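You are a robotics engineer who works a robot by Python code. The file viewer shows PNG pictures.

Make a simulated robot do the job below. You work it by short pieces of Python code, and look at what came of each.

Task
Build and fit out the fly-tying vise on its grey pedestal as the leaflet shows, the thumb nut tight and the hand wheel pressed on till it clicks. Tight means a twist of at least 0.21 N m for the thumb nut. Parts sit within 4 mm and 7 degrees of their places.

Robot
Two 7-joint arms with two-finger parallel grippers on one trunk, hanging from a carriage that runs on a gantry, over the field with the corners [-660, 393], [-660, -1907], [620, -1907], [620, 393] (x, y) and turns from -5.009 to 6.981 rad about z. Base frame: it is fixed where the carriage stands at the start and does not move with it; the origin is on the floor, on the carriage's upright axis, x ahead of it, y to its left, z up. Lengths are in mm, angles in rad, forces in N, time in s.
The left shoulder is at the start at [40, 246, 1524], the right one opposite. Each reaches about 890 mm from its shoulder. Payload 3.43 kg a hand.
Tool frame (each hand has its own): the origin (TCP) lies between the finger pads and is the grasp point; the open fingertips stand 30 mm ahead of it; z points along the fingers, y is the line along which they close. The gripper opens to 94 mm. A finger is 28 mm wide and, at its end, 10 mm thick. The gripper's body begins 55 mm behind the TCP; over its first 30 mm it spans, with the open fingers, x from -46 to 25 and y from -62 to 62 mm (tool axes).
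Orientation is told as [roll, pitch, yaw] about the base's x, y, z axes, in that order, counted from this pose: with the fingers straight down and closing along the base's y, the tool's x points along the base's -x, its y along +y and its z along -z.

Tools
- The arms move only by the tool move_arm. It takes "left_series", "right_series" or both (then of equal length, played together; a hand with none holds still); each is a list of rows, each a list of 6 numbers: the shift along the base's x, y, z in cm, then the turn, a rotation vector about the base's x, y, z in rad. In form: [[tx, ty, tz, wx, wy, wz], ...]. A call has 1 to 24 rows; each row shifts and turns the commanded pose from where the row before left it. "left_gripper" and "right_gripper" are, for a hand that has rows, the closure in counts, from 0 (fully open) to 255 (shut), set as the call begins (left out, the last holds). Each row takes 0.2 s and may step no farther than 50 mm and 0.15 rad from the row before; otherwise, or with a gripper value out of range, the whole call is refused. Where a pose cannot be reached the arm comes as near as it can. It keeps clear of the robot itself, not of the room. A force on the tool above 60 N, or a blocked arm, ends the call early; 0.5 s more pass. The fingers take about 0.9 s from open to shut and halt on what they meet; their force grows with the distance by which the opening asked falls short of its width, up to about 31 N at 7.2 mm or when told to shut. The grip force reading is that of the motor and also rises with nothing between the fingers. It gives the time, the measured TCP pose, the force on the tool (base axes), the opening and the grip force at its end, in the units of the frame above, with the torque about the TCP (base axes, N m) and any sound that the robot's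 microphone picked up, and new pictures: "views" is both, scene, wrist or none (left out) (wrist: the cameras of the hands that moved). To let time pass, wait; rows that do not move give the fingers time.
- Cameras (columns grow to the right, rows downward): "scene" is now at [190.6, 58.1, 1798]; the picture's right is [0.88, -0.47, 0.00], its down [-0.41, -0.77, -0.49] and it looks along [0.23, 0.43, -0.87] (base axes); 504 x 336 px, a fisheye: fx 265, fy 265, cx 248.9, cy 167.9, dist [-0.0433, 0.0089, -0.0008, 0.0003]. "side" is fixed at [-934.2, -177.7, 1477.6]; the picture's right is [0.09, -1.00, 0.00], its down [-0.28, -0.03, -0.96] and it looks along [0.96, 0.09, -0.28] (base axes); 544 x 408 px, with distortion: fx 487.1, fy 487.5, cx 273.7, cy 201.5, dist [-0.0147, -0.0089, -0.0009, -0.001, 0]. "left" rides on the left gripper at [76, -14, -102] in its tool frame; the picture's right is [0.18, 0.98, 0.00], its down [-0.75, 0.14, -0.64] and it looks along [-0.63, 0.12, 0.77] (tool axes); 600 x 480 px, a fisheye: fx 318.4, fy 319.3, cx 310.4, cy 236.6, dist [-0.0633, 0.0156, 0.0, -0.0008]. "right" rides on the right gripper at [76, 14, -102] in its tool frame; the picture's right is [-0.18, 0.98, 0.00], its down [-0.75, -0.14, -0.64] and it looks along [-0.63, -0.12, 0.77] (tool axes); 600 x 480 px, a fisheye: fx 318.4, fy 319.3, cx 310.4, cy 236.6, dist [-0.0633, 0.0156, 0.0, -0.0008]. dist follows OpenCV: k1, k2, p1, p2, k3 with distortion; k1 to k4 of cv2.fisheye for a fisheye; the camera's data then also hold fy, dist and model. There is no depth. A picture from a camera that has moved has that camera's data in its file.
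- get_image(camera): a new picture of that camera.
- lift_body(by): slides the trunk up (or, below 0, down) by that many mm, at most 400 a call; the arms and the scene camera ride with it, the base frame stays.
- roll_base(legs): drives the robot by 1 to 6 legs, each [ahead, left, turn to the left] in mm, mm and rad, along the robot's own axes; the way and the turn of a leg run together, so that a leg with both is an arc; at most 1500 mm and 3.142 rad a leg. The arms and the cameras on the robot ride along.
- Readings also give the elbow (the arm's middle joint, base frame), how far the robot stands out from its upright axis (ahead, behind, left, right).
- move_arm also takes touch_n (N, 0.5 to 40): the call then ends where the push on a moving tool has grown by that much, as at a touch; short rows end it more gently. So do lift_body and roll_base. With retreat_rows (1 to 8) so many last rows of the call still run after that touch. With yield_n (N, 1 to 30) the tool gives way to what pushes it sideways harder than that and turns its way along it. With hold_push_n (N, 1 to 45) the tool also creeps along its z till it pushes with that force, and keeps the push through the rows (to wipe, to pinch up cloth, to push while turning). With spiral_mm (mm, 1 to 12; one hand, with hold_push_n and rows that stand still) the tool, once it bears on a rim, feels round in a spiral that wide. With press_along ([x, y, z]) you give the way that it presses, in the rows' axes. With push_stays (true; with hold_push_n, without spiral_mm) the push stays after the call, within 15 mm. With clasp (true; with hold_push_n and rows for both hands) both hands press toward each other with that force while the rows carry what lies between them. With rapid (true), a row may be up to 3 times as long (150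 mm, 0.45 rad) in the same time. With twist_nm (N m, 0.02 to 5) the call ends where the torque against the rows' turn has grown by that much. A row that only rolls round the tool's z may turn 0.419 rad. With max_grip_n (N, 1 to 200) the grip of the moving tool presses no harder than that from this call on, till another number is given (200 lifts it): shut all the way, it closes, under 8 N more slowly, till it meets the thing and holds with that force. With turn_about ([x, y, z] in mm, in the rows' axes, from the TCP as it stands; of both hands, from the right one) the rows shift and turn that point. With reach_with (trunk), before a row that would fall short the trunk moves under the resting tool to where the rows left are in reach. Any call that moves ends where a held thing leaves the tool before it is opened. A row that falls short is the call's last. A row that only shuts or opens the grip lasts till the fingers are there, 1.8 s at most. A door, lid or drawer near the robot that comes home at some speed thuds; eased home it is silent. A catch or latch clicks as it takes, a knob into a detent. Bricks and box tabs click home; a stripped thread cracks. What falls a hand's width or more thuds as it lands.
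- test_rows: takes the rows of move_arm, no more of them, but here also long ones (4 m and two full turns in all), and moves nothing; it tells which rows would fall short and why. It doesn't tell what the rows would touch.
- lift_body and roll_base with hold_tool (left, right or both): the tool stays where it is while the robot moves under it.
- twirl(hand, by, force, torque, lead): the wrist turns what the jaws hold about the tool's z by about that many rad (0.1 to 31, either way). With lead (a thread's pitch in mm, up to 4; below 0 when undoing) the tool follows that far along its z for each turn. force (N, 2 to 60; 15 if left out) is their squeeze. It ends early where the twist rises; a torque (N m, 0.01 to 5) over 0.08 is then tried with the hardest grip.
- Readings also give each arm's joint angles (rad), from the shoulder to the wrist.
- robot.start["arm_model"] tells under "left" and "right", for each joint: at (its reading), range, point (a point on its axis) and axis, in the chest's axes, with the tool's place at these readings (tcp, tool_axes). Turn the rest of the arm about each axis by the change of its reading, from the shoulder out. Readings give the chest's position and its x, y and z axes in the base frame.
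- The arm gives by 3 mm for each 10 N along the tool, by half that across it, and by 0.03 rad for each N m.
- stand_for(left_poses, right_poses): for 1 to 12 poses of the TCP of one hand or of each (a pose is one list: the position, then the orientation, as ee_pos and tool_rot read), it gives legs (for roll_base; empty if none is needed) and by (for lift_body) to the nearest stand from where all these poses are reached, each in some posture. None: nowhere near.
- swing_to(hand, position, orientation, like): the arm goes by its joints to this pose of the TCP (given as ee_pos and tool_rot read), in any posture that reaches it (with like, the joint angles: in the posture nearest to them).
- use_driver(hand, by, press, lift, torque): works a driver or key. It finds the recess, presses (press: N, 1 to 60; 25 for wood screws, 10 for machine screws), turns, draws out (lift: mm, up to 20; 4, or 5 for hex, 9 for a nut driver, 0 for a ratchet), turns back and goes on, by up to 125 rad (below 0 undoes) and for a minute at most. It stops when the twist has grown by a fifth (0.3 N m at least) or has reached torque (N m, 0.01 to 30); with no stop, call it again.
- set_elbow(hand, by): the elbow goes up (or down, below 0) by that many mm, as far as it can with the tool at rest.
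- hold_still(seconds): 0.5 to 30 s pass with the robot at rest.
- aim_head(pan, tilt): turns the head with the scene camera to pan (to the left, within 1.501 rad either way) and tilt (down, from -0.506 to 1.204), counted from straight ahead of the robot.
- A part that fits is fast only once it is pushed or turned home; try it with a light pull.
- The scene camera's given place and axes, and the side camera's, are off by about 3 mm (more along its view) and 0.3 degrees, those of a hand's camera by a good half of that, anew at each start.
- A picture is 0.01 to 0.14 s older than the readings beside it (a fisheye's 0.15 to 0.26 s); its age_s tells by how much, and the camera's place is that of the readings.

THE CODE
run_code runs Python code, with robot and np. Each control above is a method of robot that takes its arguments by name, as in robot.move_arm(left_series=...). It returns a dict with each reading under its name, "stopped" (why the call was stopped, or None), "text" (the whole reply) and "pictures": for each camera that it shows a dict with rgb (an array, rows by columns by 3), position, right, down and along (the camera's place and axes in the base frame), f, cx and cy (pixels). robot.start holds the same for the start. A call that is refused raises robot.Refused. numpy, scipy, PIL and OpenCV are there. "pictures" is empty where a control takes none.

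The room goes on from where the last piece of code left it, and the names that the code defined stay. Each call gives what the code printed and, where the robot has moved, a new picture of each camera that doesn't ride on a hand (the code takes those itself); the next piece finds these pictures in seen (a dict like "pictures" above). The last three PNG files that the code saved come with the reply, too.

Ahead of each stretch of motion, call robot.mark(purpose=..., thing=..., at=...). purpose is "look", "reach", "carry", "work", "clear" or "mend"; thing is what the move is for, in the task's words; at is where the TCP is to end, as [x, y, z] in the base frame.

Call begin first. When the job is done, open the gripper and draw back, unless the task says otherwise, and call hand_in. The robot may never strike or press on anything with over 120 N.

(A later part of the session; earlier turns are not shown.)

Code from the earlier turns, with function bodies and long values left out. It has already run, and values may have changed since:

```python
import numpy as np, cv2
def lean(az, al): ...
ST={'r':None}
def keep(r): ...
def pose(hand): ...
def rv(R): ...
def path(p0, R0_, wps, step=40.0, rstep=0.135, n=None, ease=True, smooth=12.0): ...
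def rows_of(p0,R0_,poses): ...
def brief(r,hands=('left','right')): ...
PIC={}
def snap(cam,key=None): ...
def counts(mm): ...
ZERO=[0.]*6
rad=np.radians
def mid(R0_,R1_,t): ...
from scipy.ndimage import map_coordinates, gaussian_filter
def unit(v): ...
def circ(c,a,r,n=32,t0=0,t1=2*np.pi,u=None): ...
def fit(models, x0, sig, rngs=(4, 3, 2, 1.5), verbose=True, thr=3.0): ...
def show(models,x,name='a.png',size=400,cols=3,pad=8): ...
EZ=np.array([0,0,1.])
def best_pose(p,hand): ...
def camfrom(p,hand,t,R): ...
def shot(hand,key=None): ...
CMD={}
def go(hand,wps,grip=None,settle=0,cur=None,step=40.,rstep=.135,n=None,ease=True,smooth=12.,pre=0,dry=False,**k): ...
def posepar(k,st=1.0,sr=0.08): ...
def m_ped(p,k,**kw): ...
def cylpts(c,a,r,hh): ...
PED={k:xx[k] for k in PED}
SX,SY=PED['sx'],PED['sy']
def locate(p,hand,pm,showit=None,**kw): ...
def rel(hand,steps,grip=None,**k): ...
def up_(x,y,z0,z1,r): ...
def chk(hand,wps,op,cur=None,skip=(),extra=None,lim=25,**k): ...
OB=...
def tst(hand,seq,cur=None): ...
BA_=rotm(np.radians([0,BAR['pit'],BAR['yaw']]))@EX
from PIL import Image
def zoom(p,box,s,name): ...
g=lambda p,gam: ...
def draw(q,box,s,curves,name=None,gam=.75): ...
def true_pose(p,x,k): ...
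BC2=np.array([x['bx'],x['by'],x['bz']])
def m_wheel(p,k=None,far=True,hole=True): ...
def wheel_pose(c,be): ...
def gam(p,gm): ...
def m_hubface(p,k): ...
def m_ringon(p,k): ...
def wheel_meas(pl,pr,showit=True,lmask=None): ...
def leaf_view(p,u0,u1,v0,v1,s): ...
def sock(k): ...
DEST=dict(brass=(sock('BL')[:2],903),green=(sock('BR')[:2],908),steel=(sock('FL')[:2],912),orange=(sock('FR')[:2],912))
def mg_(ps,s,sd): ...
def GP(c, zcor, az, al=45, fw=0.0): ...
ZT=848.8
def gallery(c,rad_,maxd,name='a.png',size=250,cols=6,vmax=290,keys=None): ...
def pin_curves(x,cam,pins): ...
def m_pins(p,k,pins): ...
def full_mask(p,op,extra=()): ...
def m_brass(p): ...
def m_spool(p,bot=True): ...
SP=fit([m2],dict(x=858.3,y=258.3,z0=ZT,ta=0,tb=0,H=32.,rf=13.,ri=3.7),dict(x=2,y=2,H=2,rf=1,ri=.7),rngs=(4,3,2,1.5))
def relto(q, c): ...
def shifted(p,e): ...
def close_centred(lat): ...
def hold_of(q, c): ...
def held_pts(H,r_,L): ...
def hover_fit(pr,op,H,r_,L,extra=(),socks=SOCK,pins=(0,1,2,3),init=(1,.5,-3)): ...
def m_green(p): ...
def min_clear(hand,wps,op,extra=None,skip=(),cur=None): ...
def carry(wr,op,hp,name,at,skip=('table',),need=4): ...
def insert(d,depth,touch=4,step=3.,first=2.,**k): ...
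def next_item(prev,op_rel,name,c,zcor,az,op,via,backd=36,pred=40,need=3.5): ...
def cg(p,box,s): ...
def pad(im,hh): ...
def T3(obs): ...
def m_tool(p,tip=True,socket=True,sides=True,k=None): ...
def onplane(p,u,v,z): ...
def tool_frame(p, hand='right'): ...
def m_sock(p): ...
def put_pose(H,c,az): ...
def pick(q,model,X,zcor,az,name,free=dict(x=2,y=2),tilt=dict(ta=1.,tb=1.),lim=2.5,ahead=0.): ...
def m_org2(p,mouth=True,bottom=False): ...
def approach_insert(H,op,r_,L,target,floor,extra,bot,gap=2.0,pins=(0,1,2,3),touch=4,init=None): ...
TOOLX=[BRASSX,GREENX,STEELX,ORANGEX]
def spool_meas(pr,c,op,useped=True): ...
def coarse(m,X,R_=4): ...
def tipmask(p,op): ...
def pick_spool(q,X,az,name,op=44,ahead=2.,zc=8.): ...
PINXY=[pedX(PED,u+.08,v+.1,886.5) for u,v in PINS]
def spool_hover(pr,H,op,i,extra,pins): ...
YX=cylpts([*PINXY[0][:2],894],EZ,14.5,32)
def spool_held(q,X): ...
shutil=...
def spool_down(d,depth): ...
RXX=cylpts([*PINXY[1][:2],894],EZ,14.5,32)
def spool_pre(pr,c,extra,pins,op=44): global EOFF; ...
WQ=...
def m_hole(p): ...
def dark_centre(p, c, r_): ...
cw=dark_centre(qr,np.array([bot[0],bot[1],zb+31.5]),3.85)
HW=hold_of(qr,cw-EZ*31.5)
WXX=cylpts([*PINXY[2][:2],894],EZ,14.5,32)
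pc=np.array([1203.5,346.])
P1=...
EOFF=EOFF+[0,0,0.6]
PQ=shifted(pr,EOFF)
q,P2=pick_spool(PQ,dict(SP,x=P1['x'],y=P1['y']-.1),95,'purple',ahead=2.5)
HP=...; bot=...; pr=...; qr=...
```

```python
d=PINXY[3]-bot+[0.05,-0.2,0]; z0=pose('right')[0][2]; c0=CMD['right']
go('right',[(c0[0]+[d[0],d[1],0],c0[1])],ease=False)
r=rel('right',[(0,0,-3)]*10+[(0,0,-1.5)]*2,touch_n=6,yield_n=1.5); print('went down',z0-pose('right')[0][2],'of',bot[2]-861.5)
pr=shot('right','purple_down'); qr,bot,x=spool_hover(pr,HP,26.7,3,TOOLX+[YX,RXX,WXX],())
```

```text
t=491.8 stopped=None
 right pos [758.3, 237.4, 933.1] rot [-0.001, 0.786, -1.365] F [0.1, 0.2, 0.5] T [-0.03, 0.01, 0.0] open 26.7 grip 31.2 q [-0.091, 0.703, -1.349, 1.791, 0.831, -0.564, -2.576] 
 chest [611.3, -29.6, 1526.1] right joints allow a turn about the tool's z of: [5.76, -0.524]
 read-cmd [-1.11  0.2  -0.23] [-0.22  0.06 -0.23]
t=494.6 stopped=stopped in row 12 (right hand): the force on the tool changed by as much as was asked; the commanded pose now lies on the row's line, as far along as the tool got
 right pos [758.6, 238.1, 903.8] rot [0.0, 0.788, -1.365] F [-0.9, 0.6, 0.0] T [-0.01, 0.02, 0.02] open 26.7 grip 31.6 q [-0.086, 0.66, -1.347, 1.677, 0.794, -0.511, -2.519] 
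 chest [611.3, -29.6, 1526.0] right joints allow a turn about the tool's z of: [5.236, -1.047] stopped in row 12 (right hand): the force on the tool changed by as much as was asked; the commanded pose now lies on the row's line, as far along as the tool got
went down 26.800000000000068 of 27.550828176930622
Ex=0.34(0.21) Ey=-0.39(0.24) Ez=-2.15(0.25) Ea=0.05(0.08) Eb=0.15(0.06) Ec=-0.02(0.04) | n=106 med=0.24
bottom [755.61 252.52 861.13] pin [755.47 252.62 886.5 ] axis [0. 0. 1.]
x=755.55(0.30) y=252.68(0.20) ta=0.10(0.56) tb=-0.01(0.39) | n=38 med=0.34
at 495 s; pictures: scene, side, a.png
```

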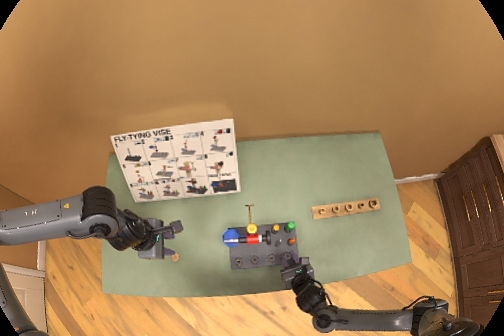

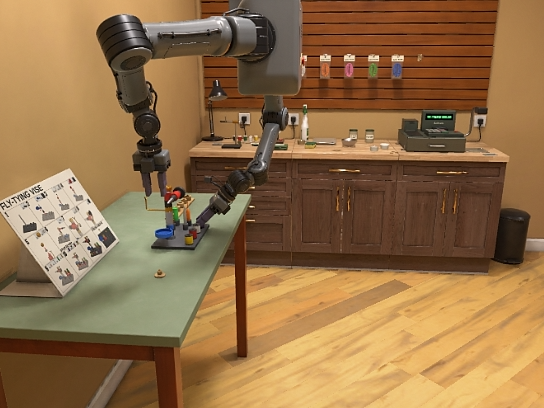

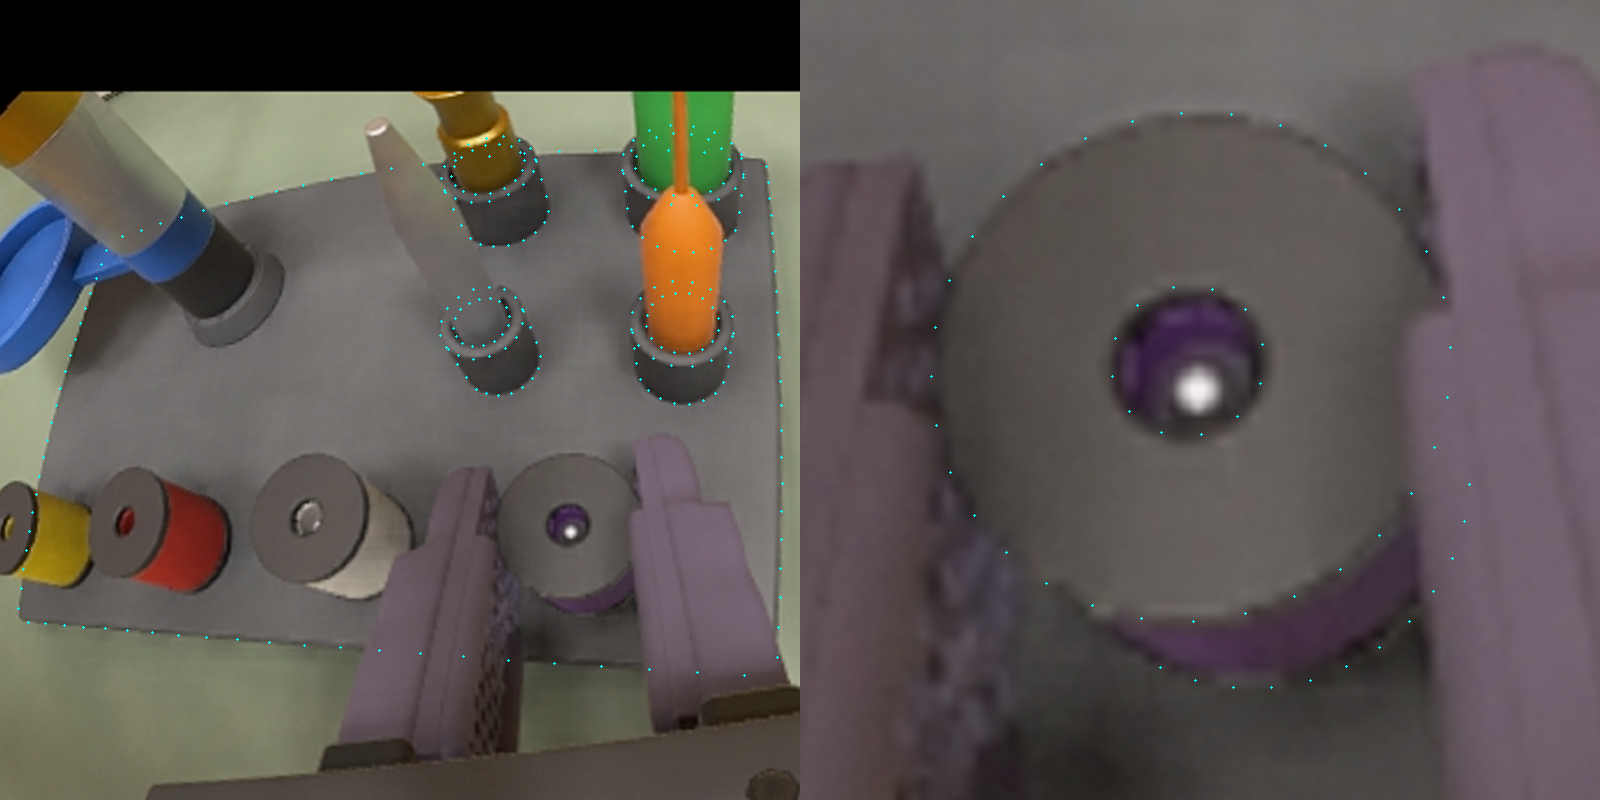

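```python
OB['purple']=up_(*PINXY[3][:2],861.5,893.5,14)
t0_,R0r=CMD['right']; back=(t0_-R0r[:,2]*40,R0r,20); RE=lean(rad(135),rad(78)); tE=np.array([850,175,1055.])
wr=[(np.array([800,185,985.]),mid(R0r,RE,.4)),(tE,RE)]
chk('right',[back],37,lim=15,skip=('table',)); chk('right',wr,94,cur=back[:2],lim=30); t_=tst('right',[back[:2]]+wr); print(t_)
if 'every row' in t_ and min_clear('right',wr,94,cur=back[:2])>8:
    robot.mark(purpose='clear',thing='purple spool',at=[850,175,1055])
    go('right',[back],grip=counts(37),pre=3)
    rows=rows_of(*CMD['right'],path(*CMD['right'],wr))+[ZERO]*2
    r=keep(robot.move_arm(right_series=rows,left_series=[ZERO]*len(rows),right_gripper=0,left_gripper=0)); brief(r); CMD['right']=(tE,RE)
    pr=shot('right','final'); Image.fromarray(g(pr,.8)['rgb']).resize((1500,1200),Image.LANCZOS).save('r.png')
    ps=snap('scene','scene_final'); zoom(ps,(205,195,320,280),10,'c.png'); pd=snap('side','side_final'); zoom(pd,(130,170,230,260),10,'b.png')
```

```text
clearance {'plate': (11.2, 'finger', 0.0), 'white': (11.5, 'finger', 0.0), 'purple': (4.4, 'finger', 0.0)}
clearance {'white': (25.8, 'finger', 0.0)}
every row is in reach
t=496.3 stopped=None
 right pos [764.0, 209.2, 930.8] rot [0.001, 0.788, -1.365] F [-0.2, -0.4, -0.2] T [-0.03, 0.0, 0.01] open 36.8 grip 0.0 q [-0.14, 0.719, -1.374, 1.805, 0.89, -0.524, -2.602] 
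 chest [611.3, -29.5, 1526.1] right joints allow a turn about the tool's z of: [6.283, -0.524]
 read-cmd [-0.39 -1.14 -1.21] [ 0.01 -0.04 -0.04]
t=498.2 stopped=None
 left pos [405.7, 294.3, 1116.1] rot [0.001, 0.177, -3.14] F [0.3, -0.1, 0.2] T [0.03, 0.01, 0.03] open 93.8 grip 0.1 q [1.548, 0.916, -2.108, 2.208, -0.944, -0.264, -1.981]
 right pos [849.8, 173.8, 1055.8] rot [-0.004, 1.366, -0.787] F [0.9, 0.4, -0.2] T [0.04, 0.02, 0.0] open 94.1 grip 0.1 q [-0.138, 1.21, -1.489, 1.883, 0.88, 0.471, -2.527] 
 chest [611.3, -29.6, 1526.1] left joints allow a turn about the tool's z of: [1.047, -5.061] right joints allow a turn about the tool's z of: [5.585, -0.524]
at 498 s; pictures: scene, side, r.png, c.png, b.png
```

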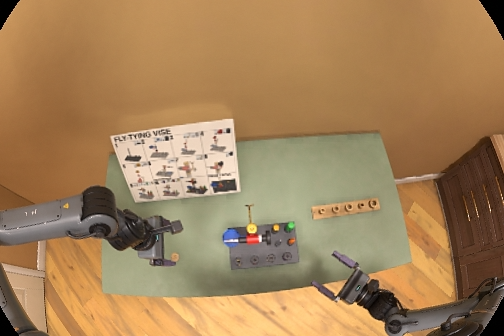

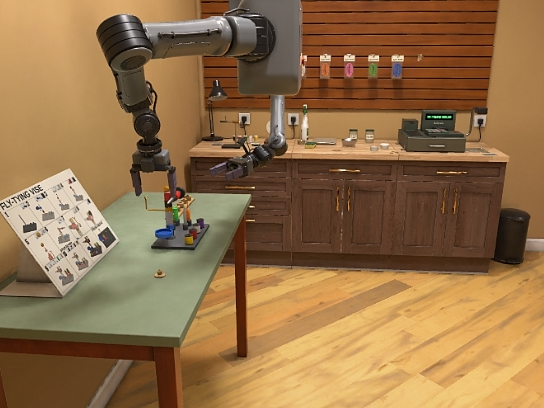

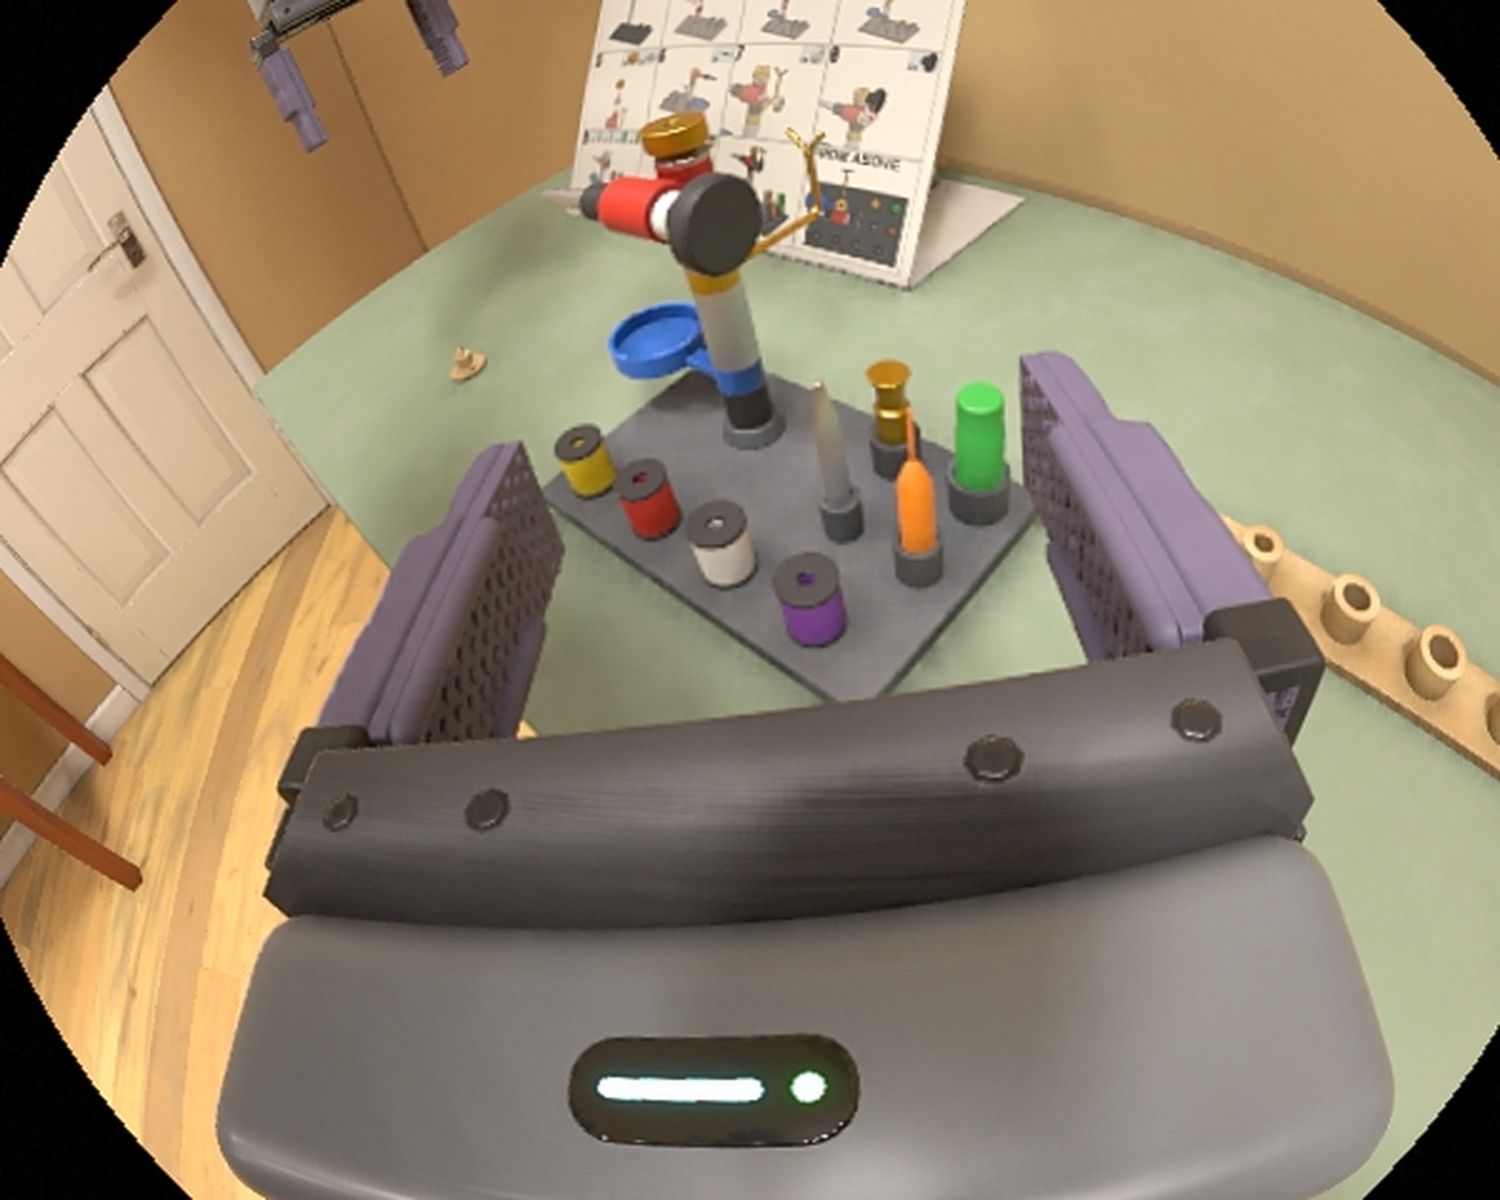

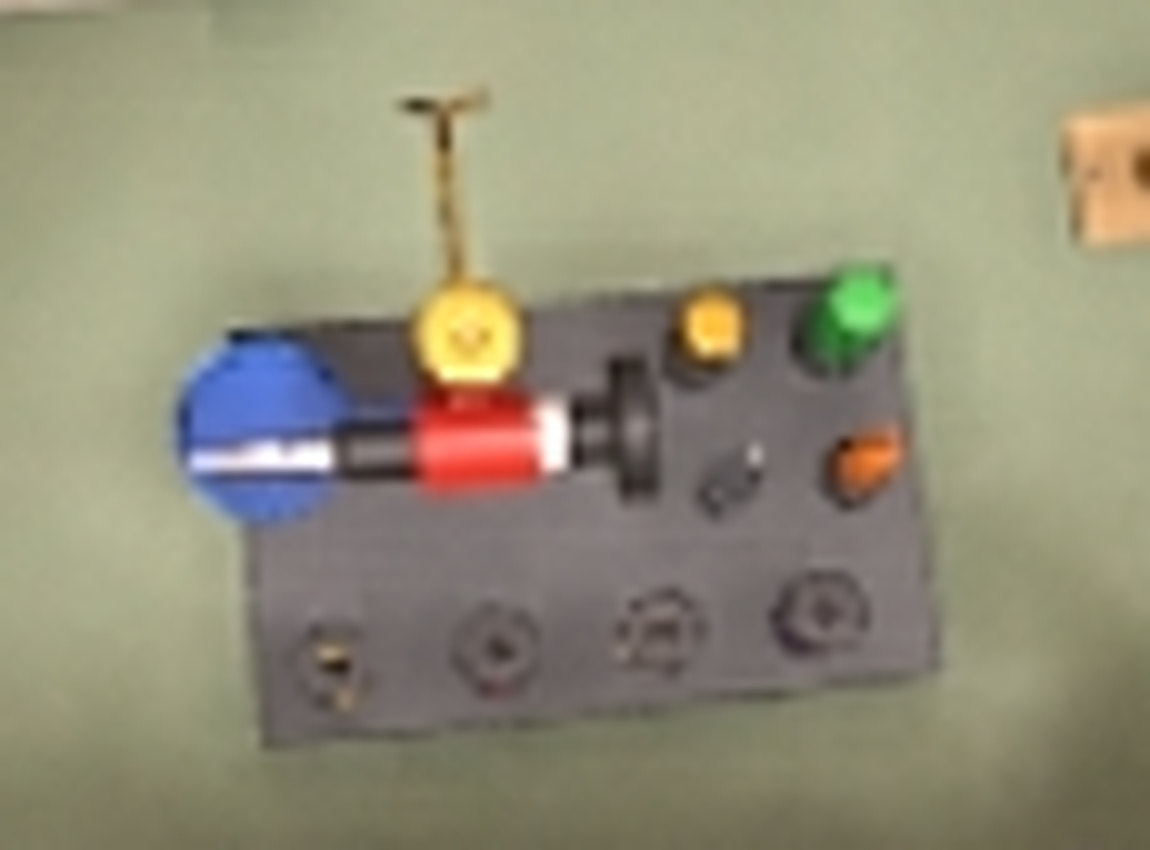

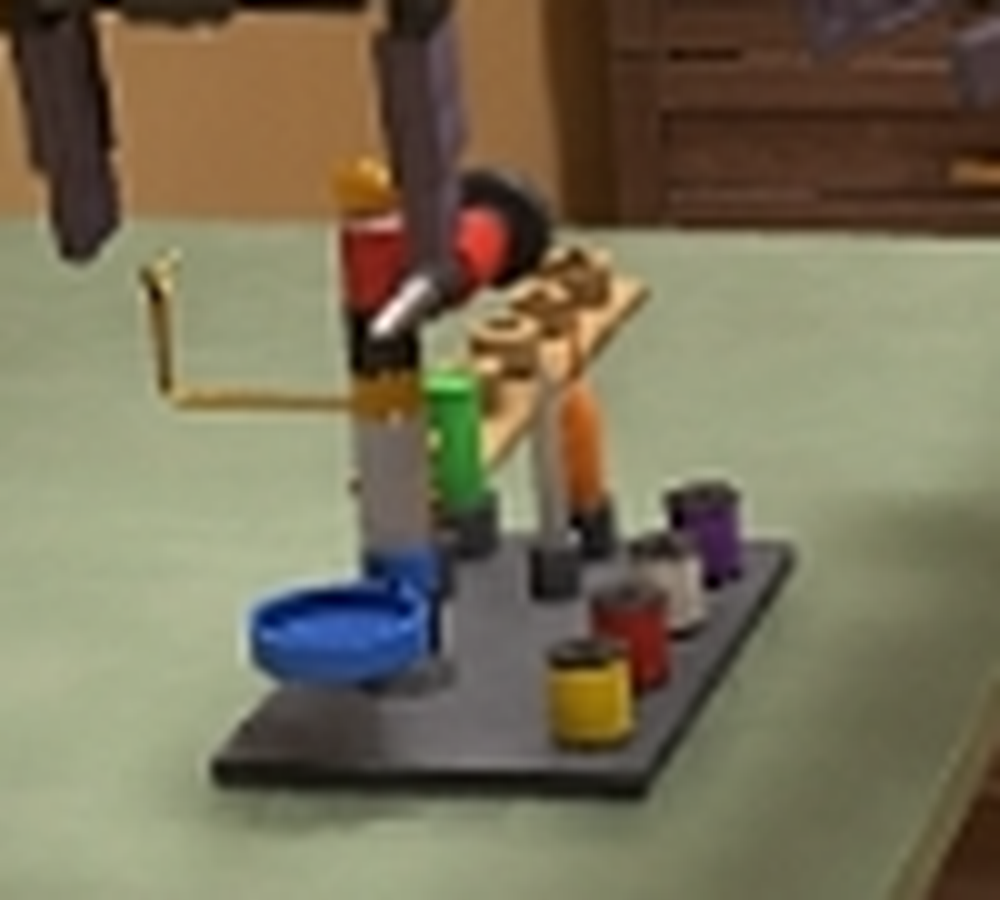

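```python
SPX=[cylpts([*p_[:2],894],EZ,14.5,32) for p_ in PINXY]
qf=locate(pr,'right',full_mask(pr,94,TOOLX+SPX),boss=True,stem=None)
C=(0,255,255); cv=[]
for p_ in PINXY: cv.append((circ([*p_[:2],893.3],EZ,14,24)[0],C))
cv+=[(circ([*DEST['brass'][0],919],EZ,10.2,20)[0],C),(circ([*DEST['green'][0],926.5],EZ,10.5,20)[0],C),(circ([*DEST['steel'][0],954.8],EZ,1.8,8)[0],C),(circ([*DEST['orange'][0],959.8],EZ,1,6)[0],C)]
cv+=[(circ(BC2+BA_*52.4,BA_,19.6,30)[0],C),(circ(BC2+BA_*16.9,BA_,13.6,24)[0],C),(circ(BC2+BA_*24.9,BA_,11,24)[0],C),(circ(BC2-BA_*87,BA_,1.7,8)[0],C),(circ([SX,SY,1048.3],EZ,14.3,24)[0],C),(circ([573.5,333,911],EZ,30,30)[0],C)]
draw(qf,(205,35,425,275),5.5,cv,'a.png',gam=.8)
for nm,p_ in zip(('yellow','red','white','purple'),PINXY):
    X=fit([m_spool(dict(qf,mask=None))],dict(SP,x=p_[0],y=p_[1],z0=861.8),dict(x=.4,y=.4,z0=2),rngs=(2,1.5),thr=2,verbose=False); print(nm,np.round([X['x']-p_[0],X['y']-p_[1],X['z0']-861.5],1))
def m_wf(x): return (qf,*circ(BC2+BA_*x['s'],BA_,21.3,30,-2.0,2.0,u=unit(np.array([0,1.,0])-BA_*BA_[1])))
print(fit([m_wf],dict(s=50.7),dict(s=2),rngs=(2,1.5)))
r=keep(robot.hold_still(seconds=2)); p2=snap('right'); print('picture change after 2 s',np.abs(gaussian_filter(p2['rgb'][35:275,205:425].astype(float)-pr['rgb'][35:275,205:425],(1.5,1.5,0))).max().round(1)); brief(r)
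```

```text
Ex=0.67(0.47) Ey=1.16(0.46) Ez=0.49(0.71) Ea=0.05(0.06) Eb=-0.01(0.06) Ec=-0.04(0.06) | n=48 med=0.12
yellow [ 0.1  0.  -1.7]
red [ 0.1  0.3 -0.4]
white [ 0.   0.  -1.1]
purple [-0.  -0.1 -1. ]
s=49.65(0.27) | n=20 med=0.75
{'s': np.float64(49.64987568065305)}
picture change after 2 s 79.5
t=500.2 stopped=None
 left pos [405.7, 294.3, 1116.1] rot [0.001, 0.177, -3.14] F [-0.2, -0.4, -0.1] T [0.02, 0.01, 0.0] open 93.8 grip 0.0 q [1.548, 0.916, -2.108, 2.208, -0.944, -0.264, -1.981]
 right pos [849.7, 174.0, 1055.6] rot [-0.005, 1.362, -0.789] F [0.4, -0.4, -0.3] T [-0.03, -0.02, -0.02] open 94.1 grip 0.1 q [-0.138, 1.208, -1.489, 1.883, 0.881, 0.469, -2.527] 
 chest [611.3, -29.6, 1526.1]
at 500 s; pictures: scene, side, a.png
```

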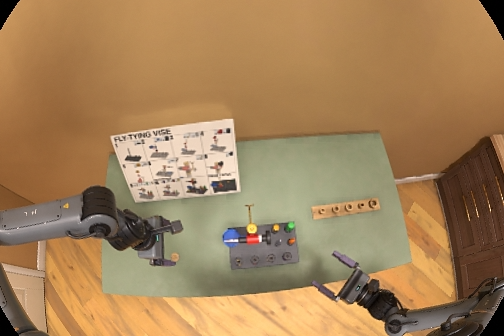

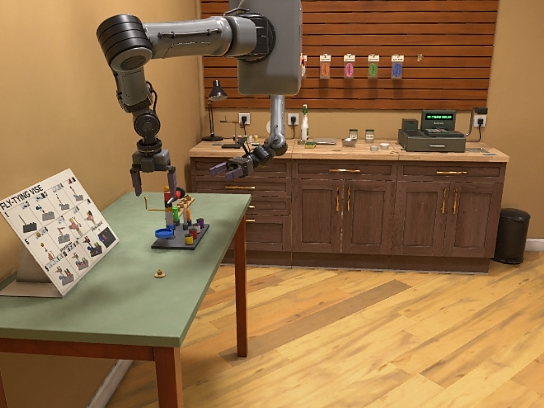

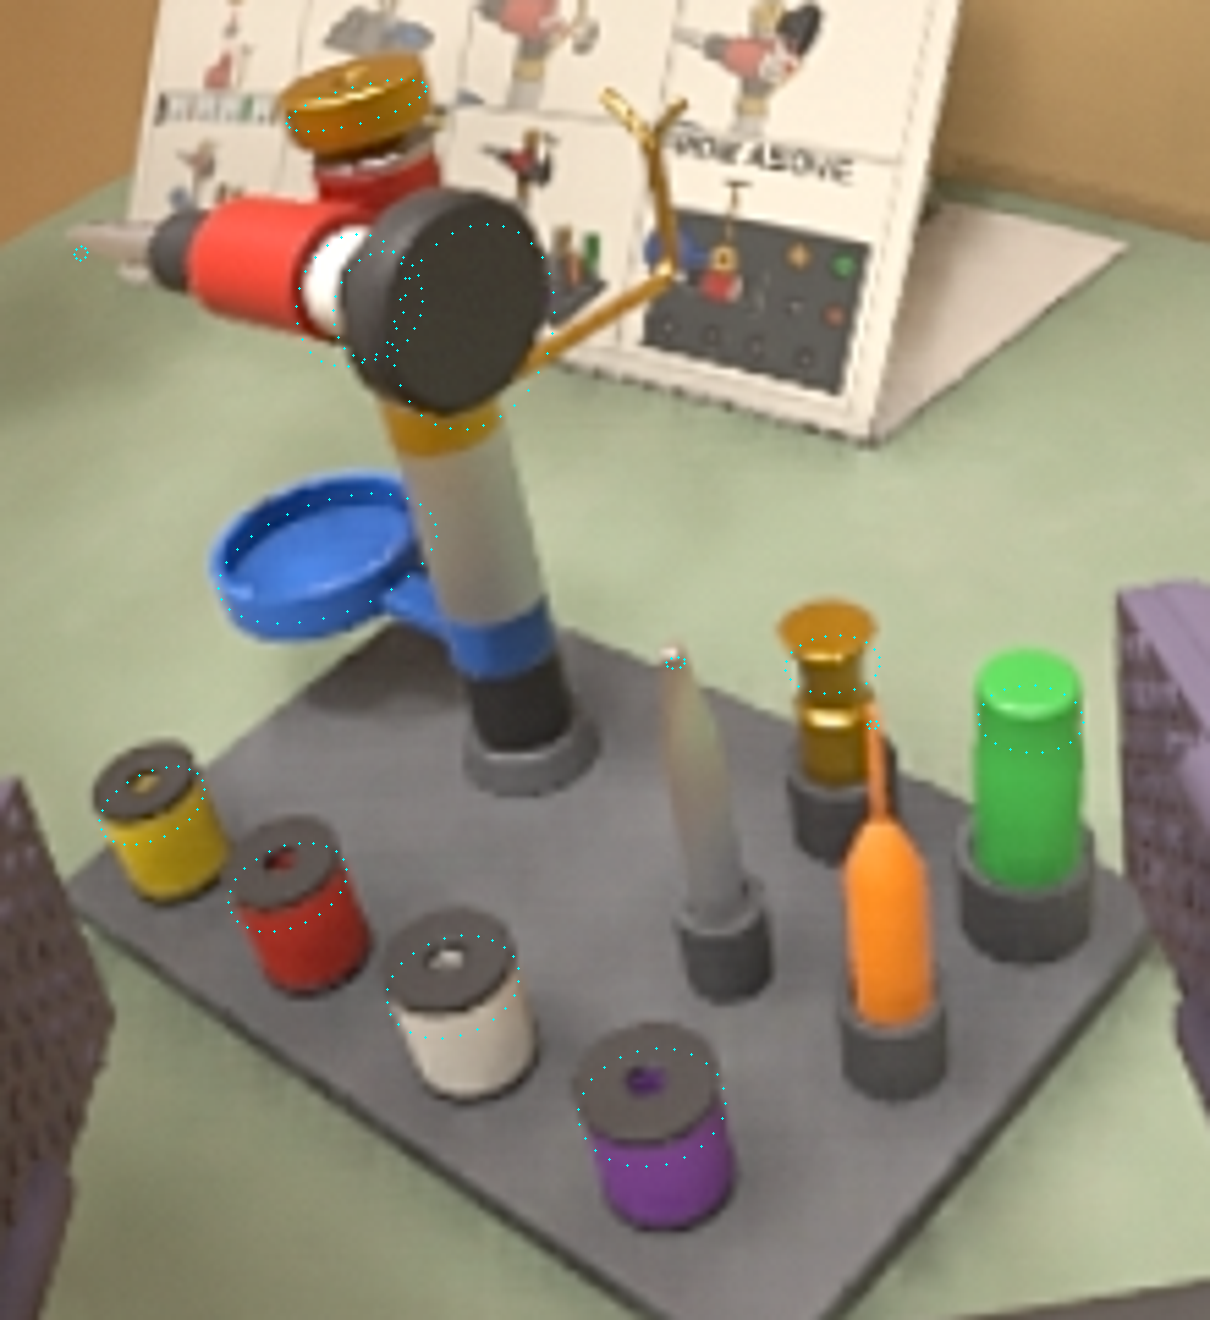

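```python
pr=shot('right','final2'); p3=shot('right')
print('change between two pictures at rest',np.abs(gaussian_filter(p3['rgb'][35:275,205:425].astype(float)-pr['rgb'][35:275,205:425],(1.5,1.5,0))).max().round(1))
a,b=posepar('E',1.5,.2); pm=full_mask(pr,94,TOOLX+SPX); ms=[m_ped(pm,'E',boss=True,stem=None)]
x=fit(ms,{**PED,**a},b,rngs=(5,4,3,2,1.5)); qf=true_pose(pr,x,'E')
draw(qf,(205,35,425,275),5.5,cv+[(ms[0](x)[1],(255,0,255))],'a.png',gam=.8)
for nm,p_ in zip(('yellow','red','white','purple'),PINXY):
    X=fit([m_spool(dict(qf,mask=None))],dict(SP,x=p_[0],y=p_[1],z0=861.8),dict(x=.4,y=.4,z0=2),rngs=(3,2,1.5),thr=2,verbose=False); print(nm,np.round([X['x']-p_[0],X['y']-p_[1],X['z0']-861.5],1))
fit([m_wf],dict(s=50.7),dict(s=2),rngs=(3,2,1.5));
```

```text
change between two pictures at rest 7.2
Ex=1.74(0.59) Ey=0.37(0.79) Ez=-1.84(0.91) Ea=-0.06(0.14) Eb=-0.04(0.10) Ec=-0.07(0.10) | n=76 med=0.16
yellow [-0.1 -0.1  1.3]
red [-0.1 -0.2  1.3]
white [0.1 0.1 0.2]
purple [ 0.  -0.2  0.8]
s=51.23(0.20) | n=28 med=0.51
at 500 s; pictures: a.png
```

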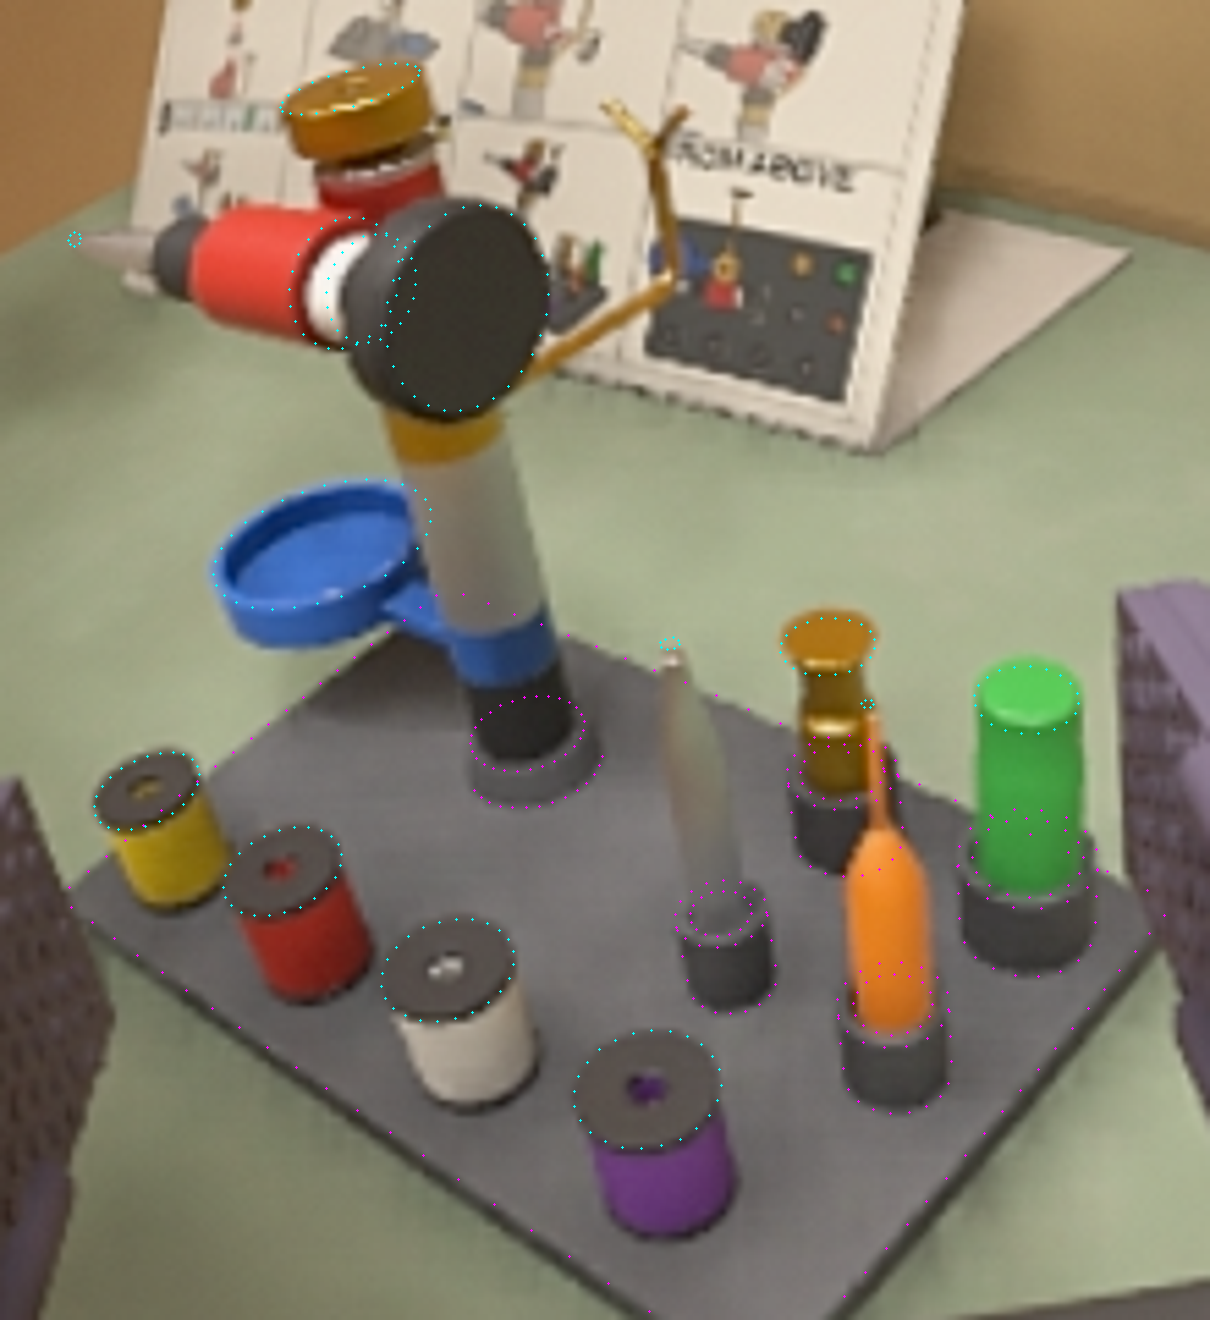

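Request:
hand_in()

```text
Handed in.
```

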